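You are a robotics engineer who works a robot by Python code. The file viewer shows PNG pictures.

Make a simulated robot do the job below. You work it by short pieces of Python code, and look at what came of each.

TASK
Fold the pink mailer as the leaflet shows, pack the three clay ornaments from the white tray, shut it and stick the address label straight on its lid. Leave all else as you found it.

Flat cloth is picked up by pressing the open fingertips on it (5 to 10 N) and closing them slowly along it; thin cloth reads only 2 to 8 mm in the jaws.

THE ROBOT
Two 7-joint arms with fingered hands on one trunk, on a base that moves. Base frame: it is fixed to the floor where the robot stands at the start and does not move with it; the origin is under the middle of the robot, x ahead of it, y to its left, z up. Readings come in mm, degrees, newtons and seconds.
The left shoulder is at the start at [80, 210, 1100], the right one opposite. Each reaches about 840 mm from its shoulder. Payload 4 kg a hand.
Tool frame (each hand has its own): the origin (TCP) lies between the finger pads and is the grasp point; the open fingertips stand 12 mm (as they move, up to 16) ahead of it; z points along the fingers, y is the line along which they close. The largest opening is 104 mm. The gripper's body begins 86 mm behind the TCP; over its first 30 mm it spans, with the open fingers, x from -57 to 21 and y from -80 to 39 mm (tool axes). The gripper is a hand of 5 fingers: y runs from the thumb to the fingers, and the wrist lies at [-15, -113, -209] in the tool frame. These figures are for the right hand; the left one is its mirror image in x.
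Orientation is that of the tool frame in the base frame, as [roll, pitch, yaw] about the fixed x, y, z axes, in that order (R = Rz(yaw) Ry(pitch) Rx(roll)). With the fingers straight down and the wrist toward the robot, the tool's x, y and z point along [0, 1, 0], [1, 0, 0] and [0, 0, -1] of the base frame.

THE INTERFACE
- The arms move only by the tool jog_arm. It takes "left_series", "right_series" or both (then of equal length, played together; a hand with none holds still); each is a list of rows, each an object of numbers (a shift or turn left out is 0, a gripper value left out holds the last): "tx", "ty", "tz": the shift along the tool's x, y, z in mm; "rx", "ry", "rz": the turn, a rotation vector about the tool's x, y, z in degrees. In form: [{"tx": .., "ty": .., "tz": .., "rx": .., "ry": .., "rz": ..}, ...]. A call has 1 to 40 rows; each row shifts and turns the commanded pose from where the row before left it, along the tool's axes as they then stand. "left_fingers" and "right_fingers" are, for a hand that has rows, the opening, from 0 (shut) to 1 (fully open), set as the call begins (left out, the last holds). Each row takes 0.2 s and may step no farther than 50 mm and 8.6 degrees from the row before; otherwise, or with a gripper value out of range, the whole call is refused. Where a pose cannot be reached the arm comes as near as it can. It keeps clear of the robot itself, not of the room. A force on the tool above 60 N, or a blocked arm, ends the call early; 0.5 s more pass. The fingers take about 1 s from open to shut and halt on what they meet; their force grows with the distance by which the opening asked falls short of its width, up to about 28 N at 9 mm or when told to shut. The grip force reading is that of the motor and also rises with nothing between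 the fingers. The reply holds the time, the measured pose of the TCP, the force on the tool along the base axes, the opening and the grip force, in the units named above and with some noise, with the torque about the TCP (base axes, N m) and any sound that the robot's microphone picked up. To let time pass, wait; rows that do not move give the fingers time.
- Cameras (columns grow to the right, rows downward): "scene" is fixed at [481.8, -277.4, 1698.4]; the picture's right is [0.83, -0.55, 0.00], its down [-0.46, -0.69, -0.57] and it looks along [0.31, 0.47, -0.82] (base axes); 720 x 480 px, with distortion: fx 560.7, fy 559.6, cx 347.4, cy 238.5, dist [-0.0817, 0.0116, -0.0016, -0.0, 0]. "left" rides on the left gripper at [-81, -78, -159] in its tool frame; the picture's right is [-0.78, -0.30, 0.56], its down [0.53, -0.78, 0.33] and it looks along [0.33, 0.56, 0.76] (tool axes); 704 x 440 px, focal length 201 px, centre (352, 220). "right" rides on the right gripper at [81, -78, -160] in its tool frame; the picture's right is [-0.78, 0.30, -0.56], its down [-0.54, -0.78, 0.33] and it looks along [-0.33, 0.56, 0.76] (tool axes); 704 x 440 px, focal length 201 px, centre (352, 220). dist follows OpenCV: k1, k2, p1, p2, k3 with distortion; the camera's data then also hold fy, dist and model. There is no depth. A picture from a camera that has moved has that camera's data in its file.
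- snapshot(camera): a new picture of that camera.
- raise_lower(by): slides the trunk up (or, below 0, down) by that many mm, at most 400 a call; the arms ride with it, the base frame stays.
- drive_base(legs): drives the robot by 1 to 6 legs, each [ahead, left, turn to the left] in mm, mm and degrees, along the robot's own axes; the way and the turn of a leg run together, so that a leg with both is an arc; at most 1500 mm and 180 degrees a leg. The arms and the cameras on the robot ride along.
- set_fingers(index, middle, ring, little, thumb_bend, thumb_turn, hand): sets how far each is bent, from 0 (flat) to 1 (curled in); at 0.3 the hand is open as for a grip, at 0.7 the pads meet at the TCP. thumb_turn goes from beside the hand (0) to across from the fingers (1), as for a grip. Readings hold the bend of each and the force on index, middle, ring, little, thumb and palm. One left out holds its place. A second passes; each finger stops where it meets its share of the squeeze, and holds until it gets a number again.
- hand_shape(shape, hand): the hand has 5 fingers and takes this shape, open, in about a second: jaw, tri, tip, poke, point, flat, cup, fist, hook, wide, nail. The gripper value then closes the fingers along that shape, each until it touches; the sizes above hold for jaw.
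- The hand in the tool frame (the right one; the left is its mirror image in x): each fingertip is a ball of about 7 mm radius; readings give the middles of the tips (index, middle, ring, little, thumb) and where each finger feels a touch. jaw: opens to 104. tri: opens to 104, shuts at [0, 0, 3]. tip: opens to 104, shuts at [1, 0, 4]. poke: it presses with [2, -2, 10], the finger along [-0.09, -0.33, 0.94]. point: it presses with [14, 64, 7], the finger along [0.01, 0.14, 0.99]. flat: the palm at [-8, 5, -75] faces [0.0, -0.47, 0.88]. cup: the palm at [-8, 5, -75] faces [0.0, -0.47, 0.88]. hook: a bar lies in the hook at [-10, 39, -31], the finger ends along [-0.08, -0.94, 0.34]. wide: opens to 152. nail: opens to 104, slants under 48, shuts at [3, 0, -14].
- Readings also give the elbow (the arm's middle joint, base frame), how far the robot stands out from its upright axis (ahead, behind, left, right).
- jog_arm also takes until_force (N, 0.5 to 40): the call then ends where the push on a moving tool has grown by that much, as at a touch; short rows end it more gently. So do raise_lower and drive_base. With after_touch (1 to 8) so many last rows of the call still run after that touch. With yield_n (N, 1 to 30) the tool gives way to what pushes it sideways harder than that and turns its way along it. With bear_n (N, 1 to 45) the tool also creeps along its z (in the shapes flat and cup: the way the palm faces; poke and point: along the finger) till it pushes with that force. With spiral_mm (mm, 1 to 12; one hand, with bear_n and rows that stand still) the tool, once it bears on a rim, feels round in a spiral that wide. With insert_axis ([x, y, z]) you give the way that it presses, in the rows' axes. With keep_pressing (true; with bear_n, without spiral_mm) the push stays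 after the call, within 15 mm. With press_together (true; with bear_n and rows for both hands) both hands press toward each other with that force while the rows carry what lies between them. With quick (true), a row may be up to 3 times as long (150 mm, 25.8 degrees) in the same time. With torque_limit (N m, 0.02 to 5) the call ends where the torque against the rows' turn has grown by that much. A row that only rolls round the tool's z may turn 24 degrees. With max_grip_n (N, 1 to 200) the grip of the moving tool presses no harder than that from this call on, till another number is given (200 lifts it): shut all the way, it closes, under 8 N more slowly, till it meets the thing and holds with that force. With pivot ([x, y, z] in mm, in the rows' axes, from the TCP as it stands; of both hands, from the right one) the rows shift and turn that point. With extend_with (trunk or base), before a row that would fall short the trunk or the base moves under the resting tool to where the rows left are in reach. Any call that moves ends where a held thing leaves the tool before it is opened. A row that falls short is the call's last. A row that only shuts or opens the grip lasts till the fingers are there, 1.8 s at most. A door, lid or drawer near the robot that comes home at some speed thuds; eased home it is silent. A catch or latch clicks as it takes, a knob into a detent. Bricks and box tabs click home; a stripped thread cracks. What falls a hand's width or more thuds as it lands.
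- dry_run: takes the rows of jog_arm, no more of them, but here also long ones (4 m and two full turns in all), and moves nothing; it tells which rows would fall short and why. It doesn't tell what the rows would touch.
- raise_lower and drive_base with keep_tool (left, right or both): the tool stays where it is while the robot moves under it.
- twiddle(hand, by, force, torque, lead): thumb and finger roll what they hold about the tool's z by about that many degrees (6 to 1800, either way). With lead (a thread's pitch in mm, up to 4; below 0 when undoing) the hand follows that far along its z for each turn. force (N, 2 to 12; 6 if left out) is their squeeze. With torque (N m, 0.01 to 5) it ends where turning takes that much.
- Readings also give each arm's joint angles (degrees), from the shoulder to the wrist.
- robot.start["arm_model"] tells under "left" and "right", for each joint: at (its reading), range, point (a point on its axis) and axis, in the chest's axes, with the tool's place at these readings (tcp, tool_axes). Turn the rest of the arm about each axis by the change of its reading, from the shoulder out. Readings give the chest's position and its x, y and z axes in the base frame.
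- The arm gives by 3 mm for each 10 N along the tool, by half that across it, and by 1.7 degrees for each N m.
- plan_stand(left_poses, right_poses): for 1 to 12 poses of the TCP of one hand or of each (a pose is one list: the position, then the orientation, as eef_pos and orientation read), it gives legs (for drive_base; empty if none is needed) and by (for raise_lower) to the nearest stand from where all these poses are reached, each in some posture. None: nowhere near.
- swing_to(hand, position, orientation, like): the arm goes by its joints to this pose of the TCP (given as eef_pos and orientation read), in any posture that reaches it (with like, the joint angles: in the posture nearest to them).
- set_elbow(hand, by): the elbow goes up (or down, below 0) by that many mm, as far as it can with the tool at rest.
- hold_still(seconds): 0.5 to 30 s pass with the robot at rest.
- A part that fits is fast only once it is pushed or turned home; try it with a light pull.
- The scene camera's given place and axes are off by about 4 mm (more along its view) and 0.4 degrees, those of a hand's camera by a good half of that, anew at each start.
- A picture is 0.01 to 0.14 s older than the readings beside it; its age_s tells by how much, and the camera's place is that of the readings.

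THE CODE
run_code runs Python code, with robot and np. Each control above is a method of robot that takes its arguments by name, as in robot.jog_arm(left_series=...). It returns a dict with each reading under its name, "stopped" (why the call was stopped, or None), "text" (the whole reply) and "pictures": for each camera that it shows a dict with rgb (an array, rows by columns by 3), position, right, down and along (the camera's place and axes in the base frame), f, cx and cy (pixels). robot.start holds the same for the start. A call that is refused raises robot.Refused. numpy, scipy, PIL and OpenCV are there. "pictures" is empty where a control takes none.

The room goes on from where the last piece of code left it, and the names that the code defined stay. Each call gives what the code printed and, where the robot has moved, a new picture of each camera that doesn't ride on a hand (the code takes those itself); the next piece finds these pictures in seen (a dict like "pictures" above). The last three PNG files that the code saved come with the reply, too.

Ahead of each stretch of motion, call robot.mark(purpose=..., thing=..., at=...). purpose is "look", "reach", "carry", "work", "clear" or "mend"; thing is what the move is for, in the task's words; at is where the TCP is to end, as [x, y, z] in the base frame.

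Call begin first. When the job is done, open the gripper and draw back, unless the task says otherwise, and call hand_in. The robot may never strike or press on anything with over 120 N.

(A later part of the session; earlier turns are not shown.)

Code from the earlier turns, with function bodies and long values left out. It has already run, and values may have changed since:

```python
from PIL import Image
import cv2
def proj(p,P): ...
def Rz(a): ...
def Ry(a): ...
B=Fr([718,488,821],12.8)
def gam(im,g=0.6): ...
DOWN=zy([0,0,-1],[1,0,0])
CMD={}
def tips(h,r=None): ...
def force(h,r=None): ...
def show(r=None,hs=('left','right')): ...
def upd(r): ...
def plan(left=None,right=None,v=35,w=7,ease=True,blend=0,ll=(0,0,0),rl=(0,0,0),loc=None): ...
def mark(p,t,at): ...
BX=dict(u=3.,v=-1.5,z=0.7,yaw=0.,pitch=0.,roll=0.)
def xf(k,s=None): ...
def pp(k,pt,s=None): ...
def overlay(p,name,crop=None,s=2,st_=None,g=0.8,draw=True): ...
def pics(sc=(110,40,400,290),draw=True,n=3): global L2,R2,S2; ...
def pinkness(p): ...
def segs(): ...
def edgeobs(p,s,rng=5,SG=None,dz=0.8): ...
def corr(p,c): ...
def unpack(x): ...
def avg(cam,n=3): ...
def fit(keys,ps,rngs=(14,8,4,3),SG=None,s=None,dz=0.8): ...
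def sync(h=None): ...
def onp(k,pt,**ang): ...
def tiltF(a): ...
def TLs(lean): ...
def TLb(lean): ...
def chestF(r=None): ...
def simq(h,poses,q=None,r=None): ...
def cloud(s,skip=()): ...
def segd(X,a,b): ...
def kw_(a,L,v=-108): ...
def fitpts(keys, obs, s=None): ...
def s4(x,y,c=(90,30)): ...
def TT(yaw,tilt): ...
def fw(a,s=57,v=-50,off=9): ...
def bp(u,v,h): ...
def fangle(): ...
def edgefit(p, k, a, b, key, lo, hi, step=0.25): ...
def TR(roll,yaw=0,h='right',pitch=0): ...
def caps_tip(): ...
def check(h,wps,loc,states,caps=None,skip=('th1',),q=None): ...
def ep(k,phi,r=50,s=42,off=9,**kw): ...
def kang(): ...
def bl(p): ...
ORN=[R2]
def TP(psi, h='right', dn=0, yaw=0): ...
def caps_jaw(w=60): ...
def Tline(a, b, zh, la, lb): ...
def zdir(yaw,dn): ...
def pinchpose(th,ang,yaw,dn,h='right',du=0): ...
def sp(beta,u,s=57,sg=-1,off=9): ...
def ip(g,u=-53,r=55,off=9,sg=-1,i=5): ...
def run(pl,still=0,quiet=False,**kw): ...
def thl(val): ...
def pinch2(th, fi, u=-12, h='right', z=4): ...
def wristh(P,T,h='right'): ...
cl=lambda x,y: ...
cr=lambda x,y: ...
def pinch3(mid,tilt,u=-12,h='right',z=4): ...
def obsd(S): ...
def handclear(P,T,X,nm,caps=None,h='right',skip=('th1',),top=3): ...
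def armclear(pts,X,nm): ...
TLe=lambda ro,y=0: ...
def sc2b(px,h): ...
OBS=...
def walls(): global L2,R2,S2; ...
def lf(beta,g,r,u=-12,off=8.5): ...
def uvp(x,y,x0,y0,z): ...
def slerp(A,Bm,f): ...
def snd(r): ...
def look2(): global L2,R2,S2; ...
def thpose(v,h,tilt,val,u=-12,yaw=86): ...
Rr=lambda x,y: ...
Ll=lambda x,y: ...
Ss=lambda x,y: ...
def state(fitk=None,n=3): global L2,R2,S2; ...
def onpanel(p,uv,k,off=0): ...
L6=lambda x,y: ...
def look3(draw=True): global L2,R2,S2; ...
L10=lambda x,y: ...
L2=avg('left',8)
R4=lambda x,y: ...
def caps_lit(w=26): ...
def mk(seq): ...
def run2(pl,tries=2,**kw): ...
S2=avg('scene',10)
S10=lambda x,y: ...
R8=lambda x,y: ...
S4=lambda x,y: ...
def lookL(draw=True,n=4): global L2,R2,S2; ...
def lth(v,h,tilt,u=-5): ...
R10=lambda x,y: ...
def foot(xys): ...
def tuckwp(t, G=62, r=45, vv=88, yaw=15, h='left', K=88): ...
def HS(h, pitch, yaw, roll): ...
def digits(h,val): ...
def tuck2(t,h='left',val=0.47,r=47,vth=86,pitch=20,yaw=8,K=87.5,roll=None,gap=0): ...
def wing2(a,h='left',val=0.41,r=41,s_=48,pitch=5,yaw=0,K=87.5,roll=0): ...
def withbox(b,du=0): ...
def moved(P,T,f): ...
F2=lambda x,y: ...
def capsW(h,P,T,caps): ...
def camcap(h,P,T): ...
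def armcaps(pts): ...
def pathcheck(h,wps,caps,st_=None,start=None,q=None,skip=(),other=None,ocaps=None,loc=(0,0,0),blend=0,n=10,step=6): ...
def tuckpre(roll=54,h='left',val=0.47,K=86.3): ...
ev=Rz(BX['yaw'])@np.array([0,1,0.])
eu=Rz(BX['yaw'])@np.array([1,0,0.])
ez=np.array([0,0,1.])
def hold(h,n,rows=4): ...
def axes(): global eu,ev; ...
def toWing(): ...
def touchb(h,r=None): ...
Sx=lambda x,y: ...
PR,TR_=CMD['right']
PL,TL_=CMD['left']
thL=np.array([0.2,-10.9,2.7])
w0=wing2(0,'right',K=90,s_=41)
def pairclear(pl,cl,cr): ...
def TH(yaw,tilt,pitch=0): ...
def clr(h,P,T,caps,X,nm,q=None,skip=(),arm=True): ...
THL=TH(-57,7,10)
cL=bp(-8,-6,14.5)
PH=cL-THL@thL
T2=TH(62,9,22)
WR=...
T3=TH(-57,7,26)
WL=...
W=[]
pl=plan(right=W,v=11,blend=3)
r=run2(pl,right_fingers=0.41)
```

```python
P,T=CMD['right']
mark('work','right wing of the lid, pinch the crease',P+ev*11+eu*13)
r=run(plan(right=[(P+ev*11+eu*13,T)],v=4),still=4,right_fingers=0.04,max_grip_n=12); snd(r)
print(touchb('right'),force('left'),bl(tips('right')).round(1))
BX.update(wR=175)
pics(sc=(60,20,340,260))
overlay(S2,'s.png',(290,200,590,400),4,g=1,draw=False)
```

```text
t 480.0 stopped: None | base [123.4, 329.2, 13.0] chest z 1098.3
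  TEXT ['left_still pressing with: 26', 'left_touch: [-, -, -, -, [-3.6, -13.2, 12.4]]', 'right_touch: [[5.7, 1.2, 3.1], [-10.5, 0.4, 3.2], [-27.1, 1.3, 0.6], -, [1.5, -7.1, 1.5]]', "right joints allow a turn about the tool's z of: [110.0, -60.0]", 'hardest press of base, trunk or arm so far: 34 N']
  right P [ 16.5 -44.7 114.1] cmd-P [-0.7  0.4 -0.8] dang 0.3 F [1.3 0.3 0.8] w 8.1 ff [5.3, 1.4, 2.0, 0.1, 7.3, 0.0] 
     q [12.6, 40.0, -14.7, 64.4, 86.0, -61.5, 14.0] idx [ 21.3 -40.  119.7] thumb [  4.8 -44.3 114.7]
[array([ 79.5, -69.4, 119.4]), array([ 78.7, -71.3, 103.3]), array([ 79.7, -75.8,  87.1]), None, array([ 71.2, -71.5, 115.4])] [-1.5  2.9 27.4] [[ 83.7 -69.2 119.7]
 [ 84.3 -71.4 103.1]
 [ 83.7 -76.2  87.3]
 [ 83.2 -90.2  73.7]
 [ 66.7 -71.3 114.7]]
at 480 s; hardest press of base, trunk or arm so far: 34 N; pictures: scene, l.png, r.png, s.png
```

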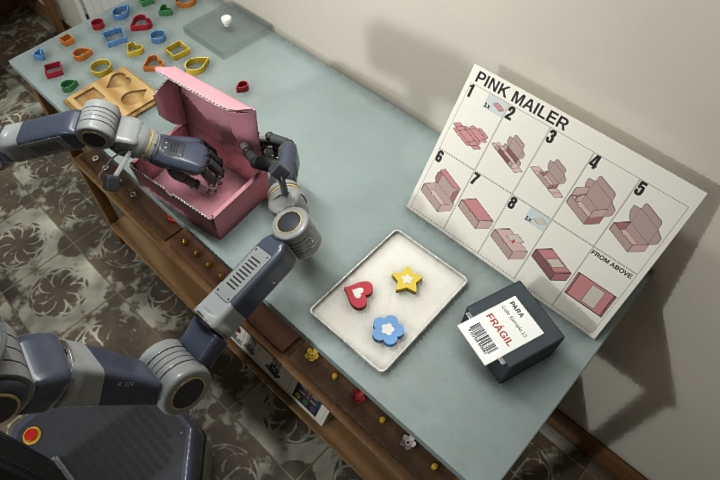

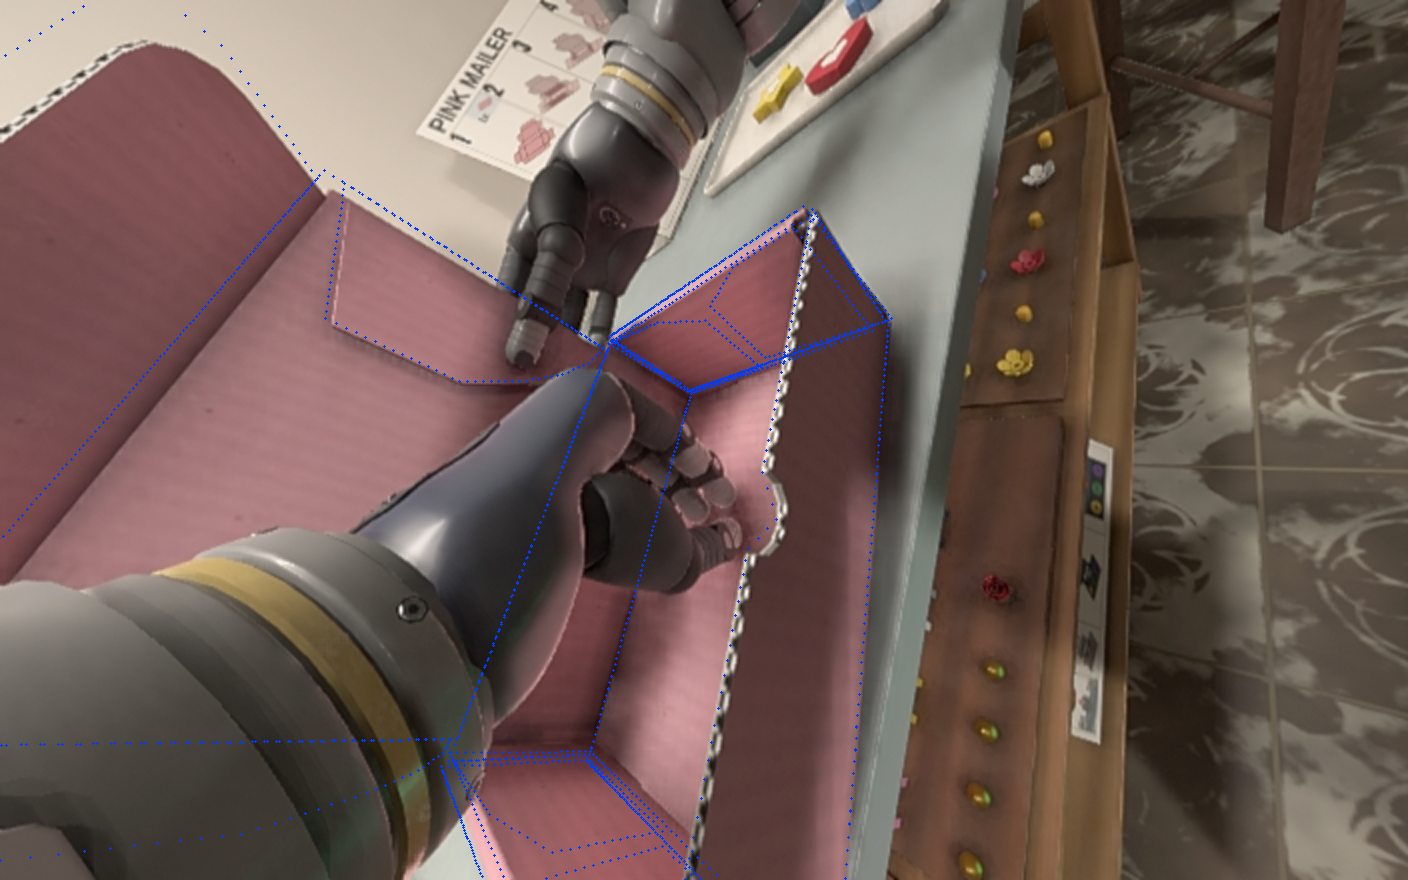

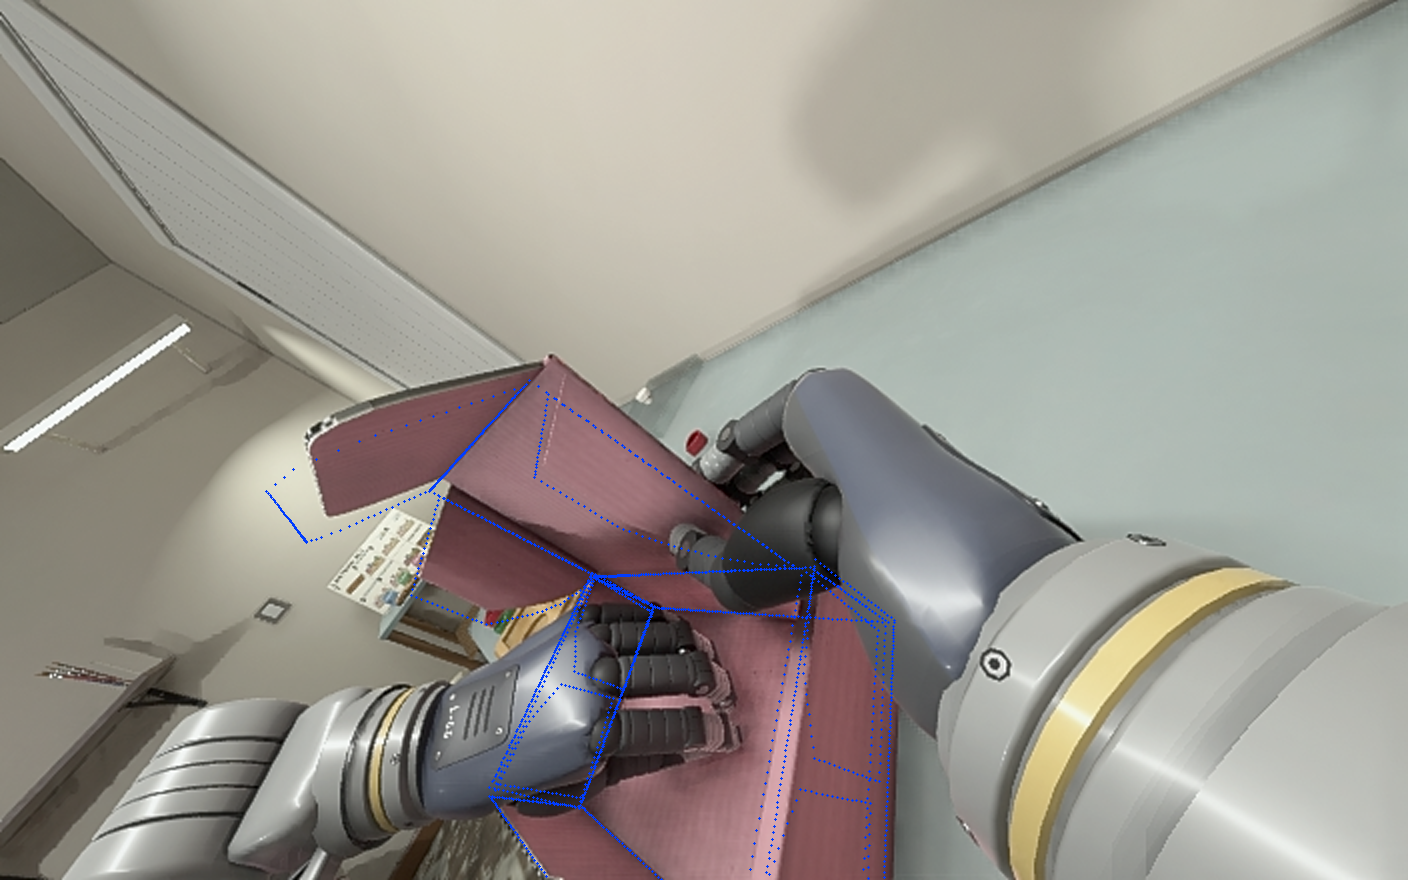

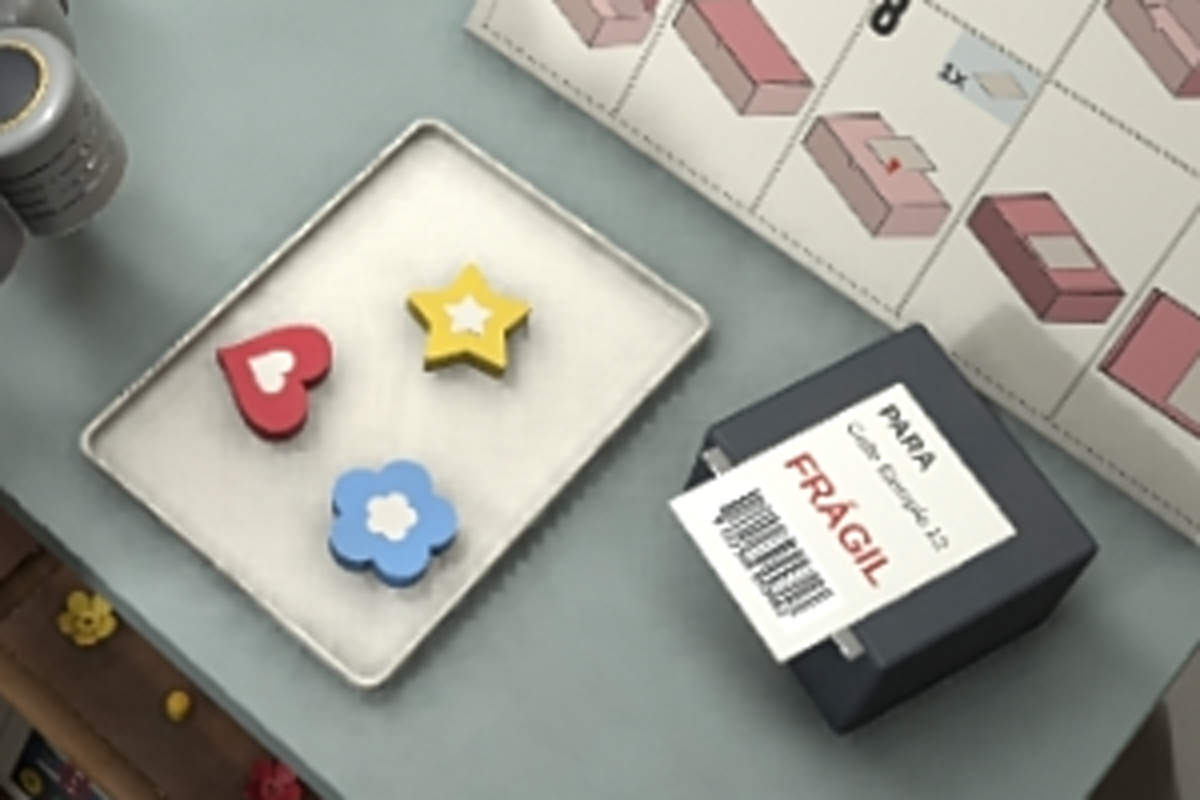

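```python
def rect(p,u0,u1,v0,v1,h,s=4,g=0.9):
    us=np.linspace(u1,u0,int((u1-u0)*s)); vs=np.linspace(v1,v0,int((v1-v0)*s))
    U,V=np.meshgrid(us,vs,indexing='ij'); Pw=B.w(np.c_[U.ravel(),V.ravel(),np.full(U.size,h)])
    uv=proj(p,Pw).reshape(len(us),len(vs),2).astype(np.float32)
    im=cv2.remap(gam(p['rgb'],g),uv[...,0],uv[...,1],cv2.INTER_CUBIC).copy()
    for u in range(int(np.ceil(u0/20))*20,int(u1),20):
        y=int((u1-u)*s); cv2.line(im,(0,y),(8,y),(0,0,255),1); cv2.putText(im,str(u),(10,y+4),0,0.4,(0,0,255),1)
    for v in range(int(np.ceil(v0/20))*20,int(v1),20):
        x=int((v1-v)*s); cv2.line(im,(x,0),(x,8),(0,0,255),1); cv2.putText(im,str(v),(x-14,20),0,0.35,(0,0,255),1)
    return im
S2=avg('scene',8)
print(type(ORN), len(ORN))
O=ORN if isinstance(ORN,(list,tuple)) else list(ORN.values()) if 'rgb' not in ORN else [ORN]
for p in O: print(B.l(p['position']))
ims=[rect(S2,-125,140,-570,-355,12,3)]+[rect(p,-125,140,-570,-355,12,3) for p in O[:1]]+[rect(L2,-125,140,-570,-355,12,3)]
Image.fromarray(np.hstack(ims)).save('a.png')
overlay(L2,'l.png',(360,0,480,80),10,draw=False)
```

```text
<class 'list'> 4
[-147.3 -159.6  212.6]
[-122.2  -98.2  221.7]
[-121.3 -182.   219.8]
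[-245.1 -183.9  211.8]
at 480 s; hardest press of base, trunk or arm so far: 34 N; pictures: a.png, l.png
```

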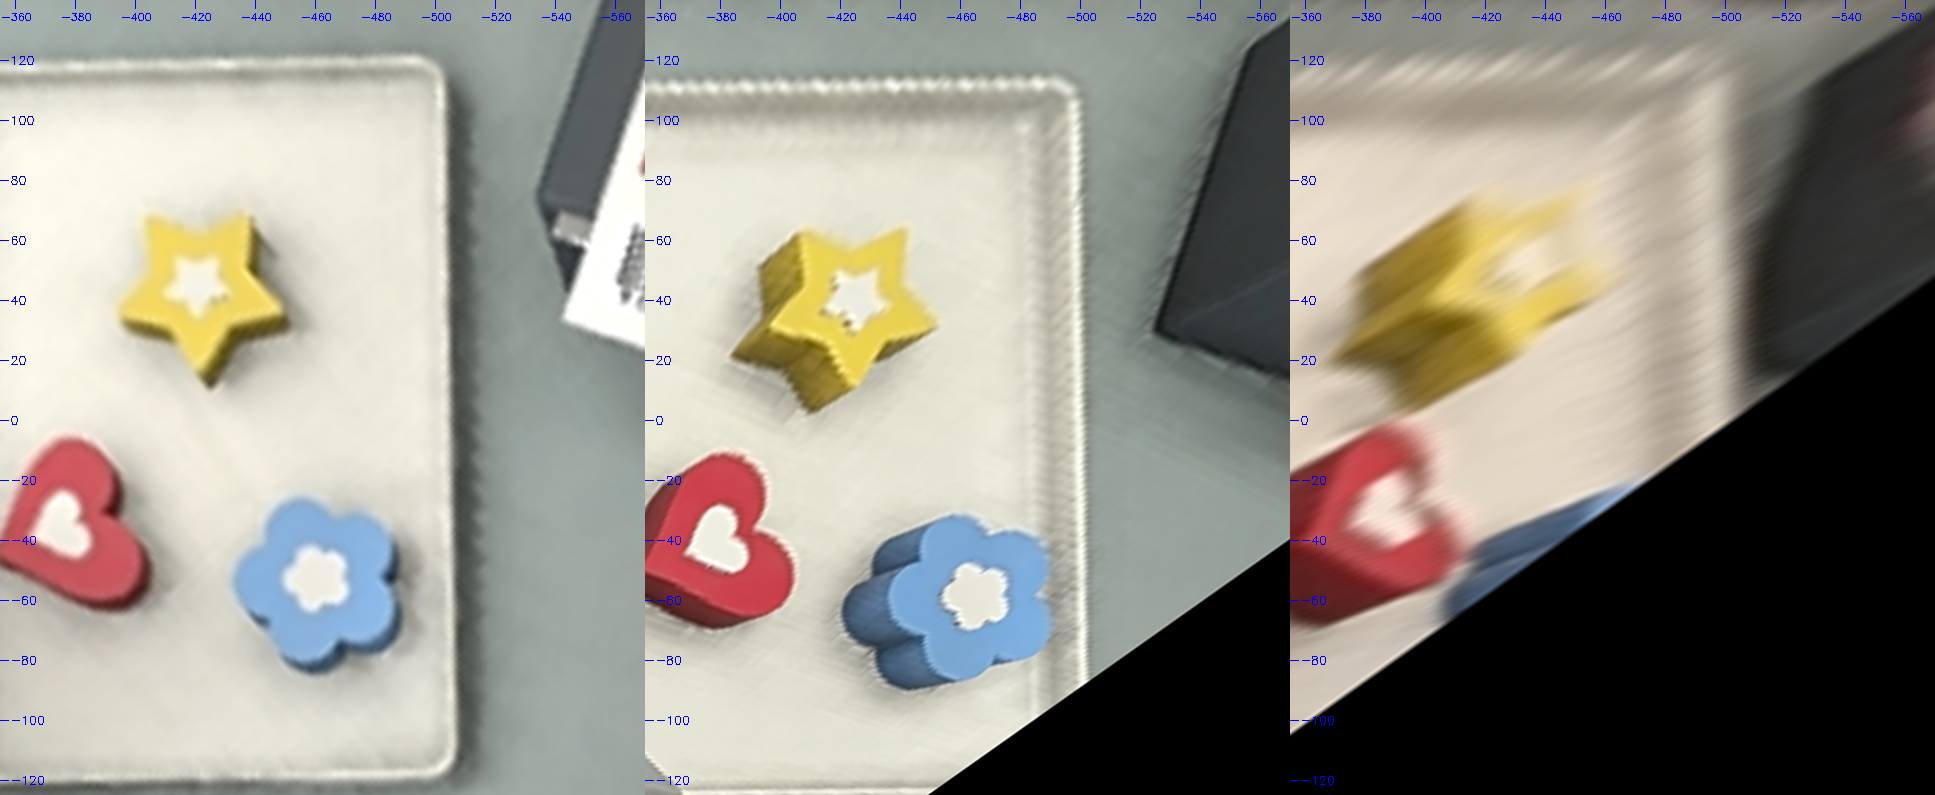

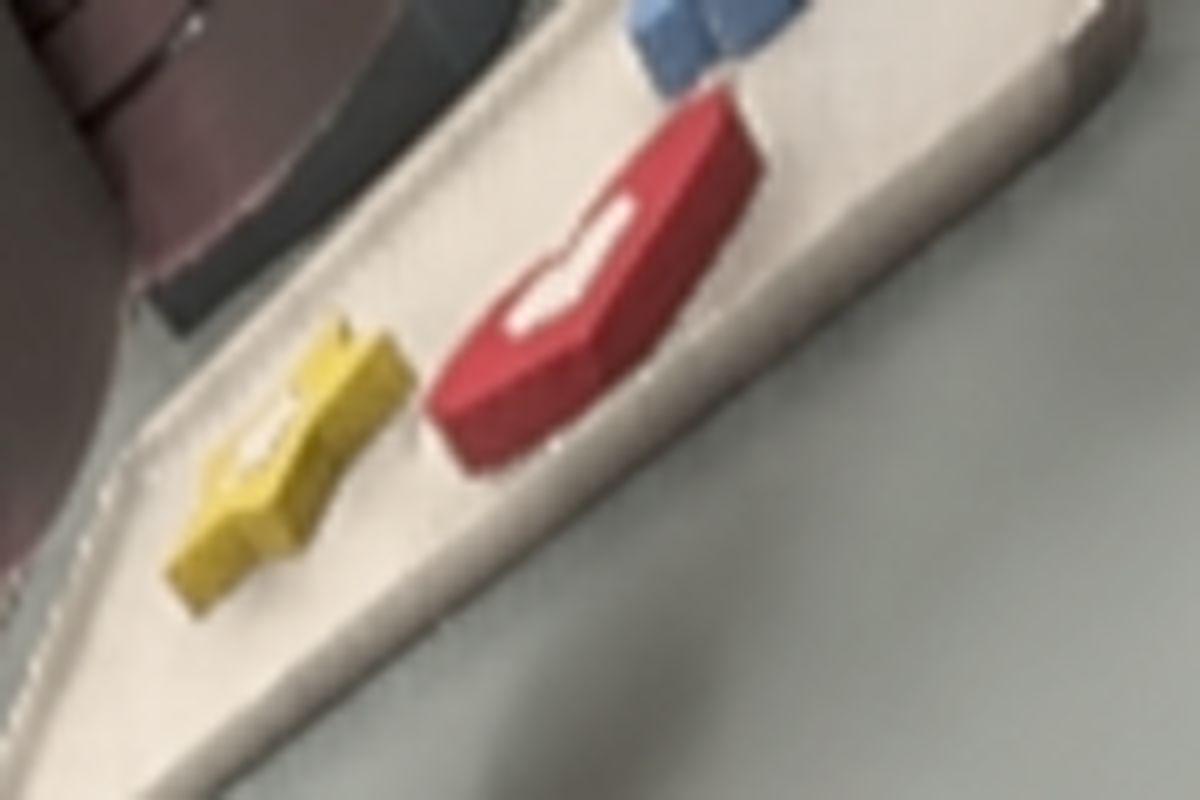

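```python
OBS[1]=('tray',(-122,-508,0),(122,-328,14))
u0,u1,v0,v1,s_=-125,125,-515,-315,4
im=rect(S2,u0,u1,v0,v1,15.5,s_,g=1); hsv=cv2.cvtColor(im,cv2.COLOR_RGB2HSV).astype(int)
masks={'star':(hsv[...,0]>18)&(hsv[...,0]<35)&(hsv[...,1]>105)&(hsv[...,2]>185),'heart':((hsv[...,0]>168)|(hsv[...,0]<6))&(hsv[...,1]>100)&(hsv[...,2]>165),'flower':(hsv[...,0]>95)&(hsv[...,0]<115)&(hsv[...,1]>60)&(hsv[...,2]>175)&(hsv[...,1]<170)}
OUT={}
for k,m in masks.items():
    cs,_=cv2.findContours(m.astype(np.uint8),cv2.RETR_EXTERNAL,cv2.CHAIN_APPROX_NONE); c=max(cs,key=cv2.contourArea); M=cv2.moments(c)
    cv2.drawContours(im,[c],-1,(0,0,0),1)
    pts=c[:,0,:].astype(float); OUT[k]=np.c_[u1-pts[:,1]/s_,v1-pts[:,0]/s_]; cen=np.array([u1-M['m01']/M['m00']/s_,v1-M['m10']/M['m00']/s_]); OUT[k+'_c']=cen
    d=OUT[k]-cen; ang=np.degrees(np.arctan2(d[:,1],d[:,0])); rr=np.linalg.norm(d,axis=1)
    print(k,cen.round(1),'area',M['m00']/s_**2); print('  ',[(a,round(rr[np.argmin(np.abs(ang-a))],1)) for a in range(-180,180,12)])
Image.fromarray(im).save('a.png')
```

```text
star [  42.9 -422.3] area 1439.875
   [(-180, np.float64(27.9)), (-168, np.float64(22.9)), (-156, np.float64(19.0)), (-144, np.float64(16.7)), (-132, np.float64(18.1)), (-120, np.float64(21.5)), (-108, np.float64(28.1)), (-96, np.float64(23.3)), (-84, np.float64(19.0)), (-72, np.float64(17.0)), (-60, np.float64(18.4)), (-48, np.float64(22.2)), (-36, np.float64(27.1)), (-24, np.float64(22.8)), (-12, np.float64(19.0)), (0, np.float64(17.1)), (12, np.float64(18.5)), (24, np.float64(22.3)), (36, np.float64(27.3)), (48, np.float64(22.6)), (60, np.float64(18.8)), (72, np.float64(17.2)), (84, np.float64(18.4)), (96, np.float64(21.9)), (108, np.float64(27.1)), (120, np.float64(22.8)), (132, np.float64(19.2)), (144, np.float64(17.5)), (156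, np.float64(19.0)), (168, np.float64(22.3))]
heart [ -36.3 -379.7] area 1562.375
   [(-180, np.float64(21.9)), (-168, np.float64(24.0)), (-156, np.float64(26.2)), (-144, np.float64(28.1)), (-132, np.float64(27.7)), (-120, np.float64(25.7)), (-108, np.float64(22.6)), (-96, np.float64(19.1)), (-84, np.float64(13.8)), (-72, np.float64(10.8)), (-60, np.float64(12.1)), (-48, np.float64(17.6)), (-36, np.float64(21.7)), (-24, np.float64(25.2)), (-12, np.float64(27.2)), (0, np.float64(28.1)), (12, np.float64(26.9)), (24, np.float64(24.5)), (36, np.float64(22.4)), (48, np.float64(20.9)), (60, np.float64(19.8)), (72, np.float64(19.7)), (84, np.float64(20.6)), (96, np.float64(22.4)), (108, np.float64(26.5)), (120, np.float64(23.0)), (132, np.float64(20.5)), (144, np.float64(19.4)), (156, np.float64(19.4)), (168, np.float64(20.1))]
flower [ -54.6 -461.8] area 1980.9375
   [(-180, np.float64(25.9)), (-168, np.float64(22.6)), (-156, np.float64(21.5)), (-144, np.float64(25.5)), (-132, np.float64(27.5)), (-120, np.float64(27.3)), (-108, np.float64(25.9)), (-96, np.float64(23.1)), (-84, np.float64(21.3)), (-72, np.float64(24.9)), (-60, np.float64(27.3)), (-48, np.float64(27.3)), (-36, np.float64(26.1)), (-24, np.float64(23.3)), (-12, np.float64(21.9)), (0, np.float64(24.9)), (12, np.float64(26.9)), (24, np.float64(27.2)), (36, np.float64(25.9)), (48, np.float64(23.0)), (60, np.float64(21.9)), (72, np.float64(25.1)), (84, np.float64(27.0)), (96, np.float64(27.5)), (108, np.float64(26.1)), (120, np.float64(23.1)), (132, np.float64(21.2)), (144, np.float64(24.9)), (156, np.float64(27.0)), (168, np.float64(27.5))]
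at 480 s; hardest press of base, trunk or arm so far: 34 N; pictures: a.png
```

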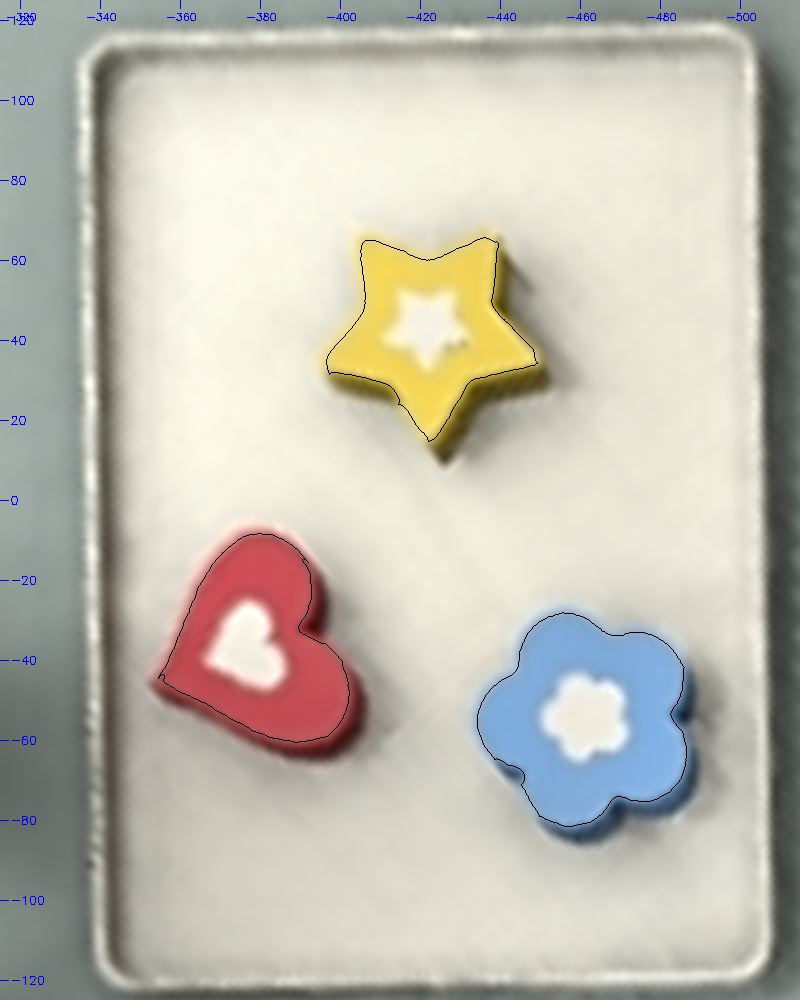

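```python
def TG(yaw,lean=0,tilt=0): # yaw in table frame; lean about the closing axis (wrist toward tool +x), keeps both tips level
    return Rz(yaw)@Ry(-tilt)@DOWN@Ry(-lean)
print(TG(90,15)@np.array([0,0,-1.]))
def caps_tipw(w):
    c=[x for x in caps_jaw(w) if x[0][:2] in ('th','kn','b1','b2','b3')]
    k=60-w; z=3+5*np.sin(np.pi*min(k,52)/52)
    return c+[('ix1',(0,w,z),(2,w+0.22*k,z-22),7.5),('ix2',(2,w+0.22*k,z-22),(5,w-8+0.55*k,-42),9),('ix3',(5,w-8+0.55*k,-42),(6,30,-80),10),('cur',(-10,25,-38),(-42,18,-52),11),('cur2',(-10,-4,-46),(-36,-8,-61),8)]
s=dict(BX); s.update(wR=93,K=90,lid=0); X,nm=cloud(s,skip=('floor','eFL','eKL','eFR','eKR'))
qh=np.array([13,45,-39,81,55,-76,-32.])
for v in (62,0,-58):
    res=[]
    for u in (-20,-5,10,25):
        for yw in (30,45,60,75,90):
            for le in (0,10,20):
                T=TG(yw+BX['yaw'],le); P=bp(u,v,16)
                res.append((clr('right',P,T,caps_tipw(35),X,nm,qh),u,yw,le))
    res.sort(reverse=True); print('v',v); [print('  ',x[0][0],x[0][1],x[0][2],x[1:]) for x in res[:7]]; print('   lean0:',[(float(x[0][0]),x[0][1],str(x[0][2]),x[1:]) for x in res if x[3]==0][:3])
```

```text
[-0.3  0.   1. ]
v 62
   9.5 kn wL (-5, 30, 0)
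   4.5 kn lid (10, 30, 0)
   3.1 ix3 iL (-5, 30, 10)
   2.7 ix3 iL (-20, 45, 0)
   2.6 ix3 iL (-5, 45, 0)
   2.5 th3 F (-20, 30, 0)
   -0.7 kn lid (10, 45, 0)
   lean0: [(9.5, 'kn', 'wL', (-5, 30, 0)), (4.5, 'kn', 'lid', (10, 30, 0)), (2.7, 'ix3', 'iL', (-20, 45, 0))]
v 0
   22.9 cur lid (10, 60, 20)
   22.6 th3 F (-5, 60, 10)
   22.6 cur lid (10, 45, 20)
   21.0 ix2 K (10, 30, 20)
   19.7 wr wR (10, 75, 20)
   19.0 th3 F (-5, 75, 20)
   17.5 th3 F (-5, 30, 0)
   lean0: [(17.5, 'th3', 'F', (-5, 30, 0)), (14.1, 'kn', 'lid', (-5, 45, 0)), (11.8, 'wr', 'wR', (-20, 60, 0))]
v -58
   17.0 b2 wR (10, 30, 20)
   11.4 b2 wR (10, 45, 20)
   9.2 th3 F (-5, 45, 20)
   8.0 th3 F (-5, 30, 20)
   6.3 ix2 K (25, 30, 20)
   5.9 th3 iR (-5, 60, 20)
   5.1 b2 wR (-5, 30, 10)
   lean0: [(-2.8, 'b2', 'wR', (-20, 30, 0)), (-3.2, 'b2', 'wR', (-20, 45, 0)), (-7.2, 'b2', 'wR', (-20, 60, 0))]
at 480 s; hardest press of base, trunk or arm so far: 34 N; pictures: none, as the robot has not moved
```

```python
BX.update(wR=93,K=90,lid=0)
sync('left'); PL,TL_=CMD['left']; P,T=CMD['right']
wa=wing2(135,'right',K=89,s_=43,pitch=7); wb=wing2(100,'right',K=89,s_=43,pitch=7); wc=wing2(75,'right',K=89,s_=43,pitch=7)
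def dirv(a): return np.array([np.cos(np.radians(a)),np.sin(np.radians(a)),0])
GR={'star':dict(p=np.r_[OUT['star_c'],0]+7.4*dirv(-36),yaw=54,lean=5,w=23.5,wo=34,at=(-6,55),pyaw=28),
    'flower':dict(p=np.r_[OUT['flower_c'],0]+9*dirv(-86),yaw=4,lean=20,w=28.5,wo=38,at=(20,-2),pyaw=35),
    'heart':dict(p=np.r_[OUT['heart_c'],0]+3.3*dirv(-30)+5.5*dirv(60),yaw=-30,lean=20,w=29.7,wo=37,at=(2,-58),pyaw=32)}
Tst=TG(54,5)
WR1=[(P-ev*3-eu*3,T),wa,wb,(wc[0]-ev*6,wc[1]),(wc[0]-ev*45-eu*8+ez*6,slerp(wc[1],Tst,0.1)),(np.array([10,-235,135.]),slerp(wc[1],Tst,0.42))]
TRG=TT(-90,32); IXL=np.array([-6,7.5+52*0.3-0.5,6.8])
PRG=bp(-24,111,80)-TRG@IXL
T3=TH(-57,7,24)
WL1=[(PL+ez*30,TL_),(PL+ez*62-eu*5,TH(-57,7,15)),(bp(-26,-2,104),TH(-57,7,22)),(bp(-46,45,122),T3),(bp(-52,110,124),slerp(T3,TRG,0.55))]
print('R1'); q=pathcheck('right',WR1,caps_jaw(29),blend=6,n=8,skip=('th1',),other=WL1[2])
WR2=[(GR['star']['p']+[-15,60,110],slerp(WR1[-1][1],Tst,0.75)),(GR['star']['p']+ez*62,Tst)]
print('R2'); q=pathcheck('right',WR2,caps_tipw(34),start=WR1[-1],q=q,blend=20,n=5,other=(PRG,TRG))
print('L1'); ql=pathcheck('left',WL1,caps_jaw(11),blend=12,n=10,other=WR1[-1])
WL2=[(PRG+ez*26+ev*3-eu*6,TRG),(PRG+ez*2,TRG)]
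print('L2'); ql=pathcheck('left',WL2,caps_jaw(23),start=WL1[-1],q=ql,blend=8,n=5,other=WR1[-1])
for k,g in GR.items():
    Tg=TG(g['yaw'],g['lean']); print(k,'pick'); q2=pathcheck('right',[(g['p']+ez*16,Tg)],caps_tipw(g['wo']),start=(g['p']+ez*80,Tg),q=q,n=2,other=(PRG,TRG),skip=())
```

```text
R1
[ 16. -44. 113.] [ 12.  40. -15.  64.  86. -61.  14.] e0 th2-wR -7
[  5. -70. 114.] [ 16.  39. -14.  66.  86. -65.  14.] e0 th2-wR 4
[  8. -98. 114.] [ 18.  40. -13.  64.  87. -68.  13.] e0 ix1-wR 18
[  10. -126.  117.] [ 22.  44. -14.  61.  87. -74.   9.] e0 ix1-lid 38
[   8. -155.  122.] [ 25.  49. -15.  58.  86. -79.   4.] e0 ix1-lid 62
[   9. -178.  126.] [ 27.  54. -16.  54.  84. -84.  -2.] e0 ix1-wR 81
[  10. -218.  132.] [ 29.  62. -18.  49.  82. -90. -12.] e0 kn-leaflet 83
[  10. -235.  135.] [ 30.  65. -19.  46.  81. -92. -17.] e0 kn-leaflet 81
R2
[  17. -275.  127.] [ 32.  71. -22.  39.  78. -94. -30.] e0 kn-leaflet 72
[  26. -321.  119.] [ 33.  77. -26.  32.  74. -94. -45.] e0 kn-leaflet 66
[  34. -366.  107.] [ 34.  80. -29.  28.  71. -92. -59.] e0 kn-leaflet 64
[  42. -399.   84.] [ 34.  81. -31.  24.  69. -89. -69.] e0 th1-tray 53
[  49. -427.   62.] [ 34.  81. -32.  20.  67. -85. -78.] e0 ix1-tray 33
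L1
[-68.   2.   9.] [ 36.  53. -75.  96.  46. -56.  -3.] e0 th1-tab -5
[-68.   2.  32.] [ 35.  56. -73.  97.  48. -59.  -1.] e0 th1-floor 18
[-71.   2.  55.] [ 35.  58. -71. 100.  47. -61.   1.] e0 li3-lid 29
[-87.   8.  91.] [ 37.  58. -71. 109.  42. -63.   4.] e0 b2-tuck 36
[-94.  12. 100.] [ 39.  58. -71. 112.  41. -64.   4.] e0 kn-tuck 36
[-103.   24.  109.] [ 41.  58. -71. 115.  41. -64.   3.] e0 kn-tuck 37
[-121.   58.  121.] [ 50.  58. -70. 120.  48. -65.  -2.] e0 li1-wL 38
[-127.   79.  123.] [ 58.  57. -69. 117.  65. -61. -16.] e0 li1-wL 24
[-132.  100.  123.] [ 62.  57. -66. 112.  82. -63. -32.] e0 li1-wL 18
[-133.  105.  124.] [ 63.  57. -66. 110.  86. -64. -35.] e0 li1-wL 18
L2
[-129.  129.  117.] [ 62.  56. -62.  97. 103. -73. -53.] e0 li1-wL 10
[-126.  132.  114.] [ 61.  56. -61.  94. 105. -74. -55.] e0 li1-wL 10
[-117.  145.  104.] [ 57.  57. -59.  82. 113. -81. -64.] e0 ri2-wL 12
[-112.  149.   98.] [ 55.  58. -58.  77. 115. -84. -68.] e0 ri2-wL 13
[-106.  148.   76.] [ 54.  56. -59.  74. 114. -84. -72.] e0 mi1-rL 4
star pick
[  49. -427.   50.] [ 34.  80. -33.  20.  67. -84. -79.] e0 ix1-tray 21
[  49. -427.   21.] [ 34.  78. -33.  18.  67. -82. -81.] e0 ix1-tray -8
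flower pick
[ -54. -471.   50.] [ 57.  52. -46.  87.  28. -82. -14.] e0 ix1-tray 22
[ -54. -471.   21.] [ 58.  49. -47.  86.  26. -78. -15.] e0 ix1-tray -8
heart pick
[ -31. -377.   50.] [  35.   58.  -51.   80.    6. -102.   33.] e0 ix1-tray 22
[ -31. -377.   21.] [ 36.  55. -53.  79.   4. -98.  34.] e0 ix1-tray -8
at 480 s; hardest press of base, trunk or arm so far: 34 N; pictures: none, as the robot has not moved
```

```python
GR['star'].update(p=np.r_[OUT['star_c'],0]+7.4*dirv(-72),yaw=18)
Tst=TG(18,5)
WR1=[(P-ev*3-eu*3,T),wa,wb,(wc[0]-ev*6,wc[1]),(wc[0]-ev*45-eu*8+ez*6,slerp(wc[1],Tst,0.1)),(np.array([10,-235,135.]),slerp(wc[1],Tst,0.45))]
plR=plan(right=WR1,v=18,w=7,blend=6)['right']; plL=plan(left=WL1,v=26,w=7,blend=12)['left']
plR=[plR[0]]*2+plR; n=max(len(plR),len(plL)+4)
plL=[(PL,TL_)]*(n-len(plL))+plL; plR=plR+[plR[-1]]*(n-len(plR)); print(n)
pl={'right':plR,'left':plL}; print(min(pairclear(pl,caps_jaw(11),caps_jaw(29))))
mark('clear','right wing of the lid',WR1[-1][0])
r=run2(pl,right_fingers=0.41,max_grip_n=200); snd(r)
if not r['stopped']:
    mark('reach','star ornament',GR['star']['p']+ez*16)
    r=upd(robot.hand_shape(shape='tip',hand='right')); show(r); print(np.array(r['right_fingertips']))
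pics(sc=(60,20,340,260))
```

```text
15
(44, 'mi3', 'th1')
t 484.1 stopped: None | base [123.4, 329.2, 13.0] chest z 1097.4
  TEXT ["left joints allow a turn about the tool's z of: [160.0, -170.0]", "right joints allow a turn about the tool's z of: [110.0, -60.0]", 'hardest press of base, trunk or arm so far: 34 N']
  right P [  10.2 -235.5  134.9] cmd-P [-0.2  0.5  0.1] dang 0.2 F [ 0.2 -0.2  0. ] w 42.9 ff [0.1, 0.1, 0.0, 0.0, 0.0, 0.0] 
     q [33.2, 59.8, -22.3, 63.6, 70.3, -87.4, 4.3] idx [  36.3 -221.8  136.9] thumb [ -18.8 -240.1  131.4]
  left P [-137.7  119.7  119.1] cmd-P [1.3 0.4 4.9] dang 0.9 F [ 0.2 -0.5 -1. ] w 5.1 ff [0.1, 0.0, 0.1, 0.1, 0.1, 0.1] 
     q [65.0, 56.3, -64.1, 105.7, 96.0, -68.1, -43.6] idx [-138.8  107.2  118.9] thumb [-140.9  128.7  110.8]
t 485.0 stopped: None | base [123.4, 329.2, 13.0] chest z 1097.4
  TEXT ['hardest press of base, trunk or arm so far: 34 N']
  left P [-137.5  119.6  119. ] cmd-P [1.1 0.5 5. ] dang 1.0 F [ 0.9 -0.4 -0.3] w 5.1 ff [0.0, 0.0, 0.0, 0.1, 0.0, 0.0] 
     q [64.9, 56.3, -64.1, 105.6, 96.0, -68.1, -43.6] idx [-138.6  107.1  118.8] thumb [-140.7  128.7  110.7]
  right P [  10.3 -235.6  134.7] cmd-P [-0.3  0.6  0.3] dang 0.2 F [-0.9  0.1  0.3] w 98.2 ff [0.0, 0.0, 0.0, 0.0, 0.0, 0.0] 
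     q [33.2, 59.8, -22.3, 63.6, 70.3, -87.4, 4.4] idx [  66.9 -221.6  134.5] thumb [ -47. -247.  130.]
[[ -0.4  58.3   2.8]
 [ -8.9  -3.8 -43.3]
 [-23.9  -8.2 -50.2]
 [-37.8  -8.8 -59.3]
 [ -1.  -58.5   2.6]]
at 485 s; hardest press of base, trunk or arm so far: 34 N; pictures: scene, s.png, l.png, r.png
```

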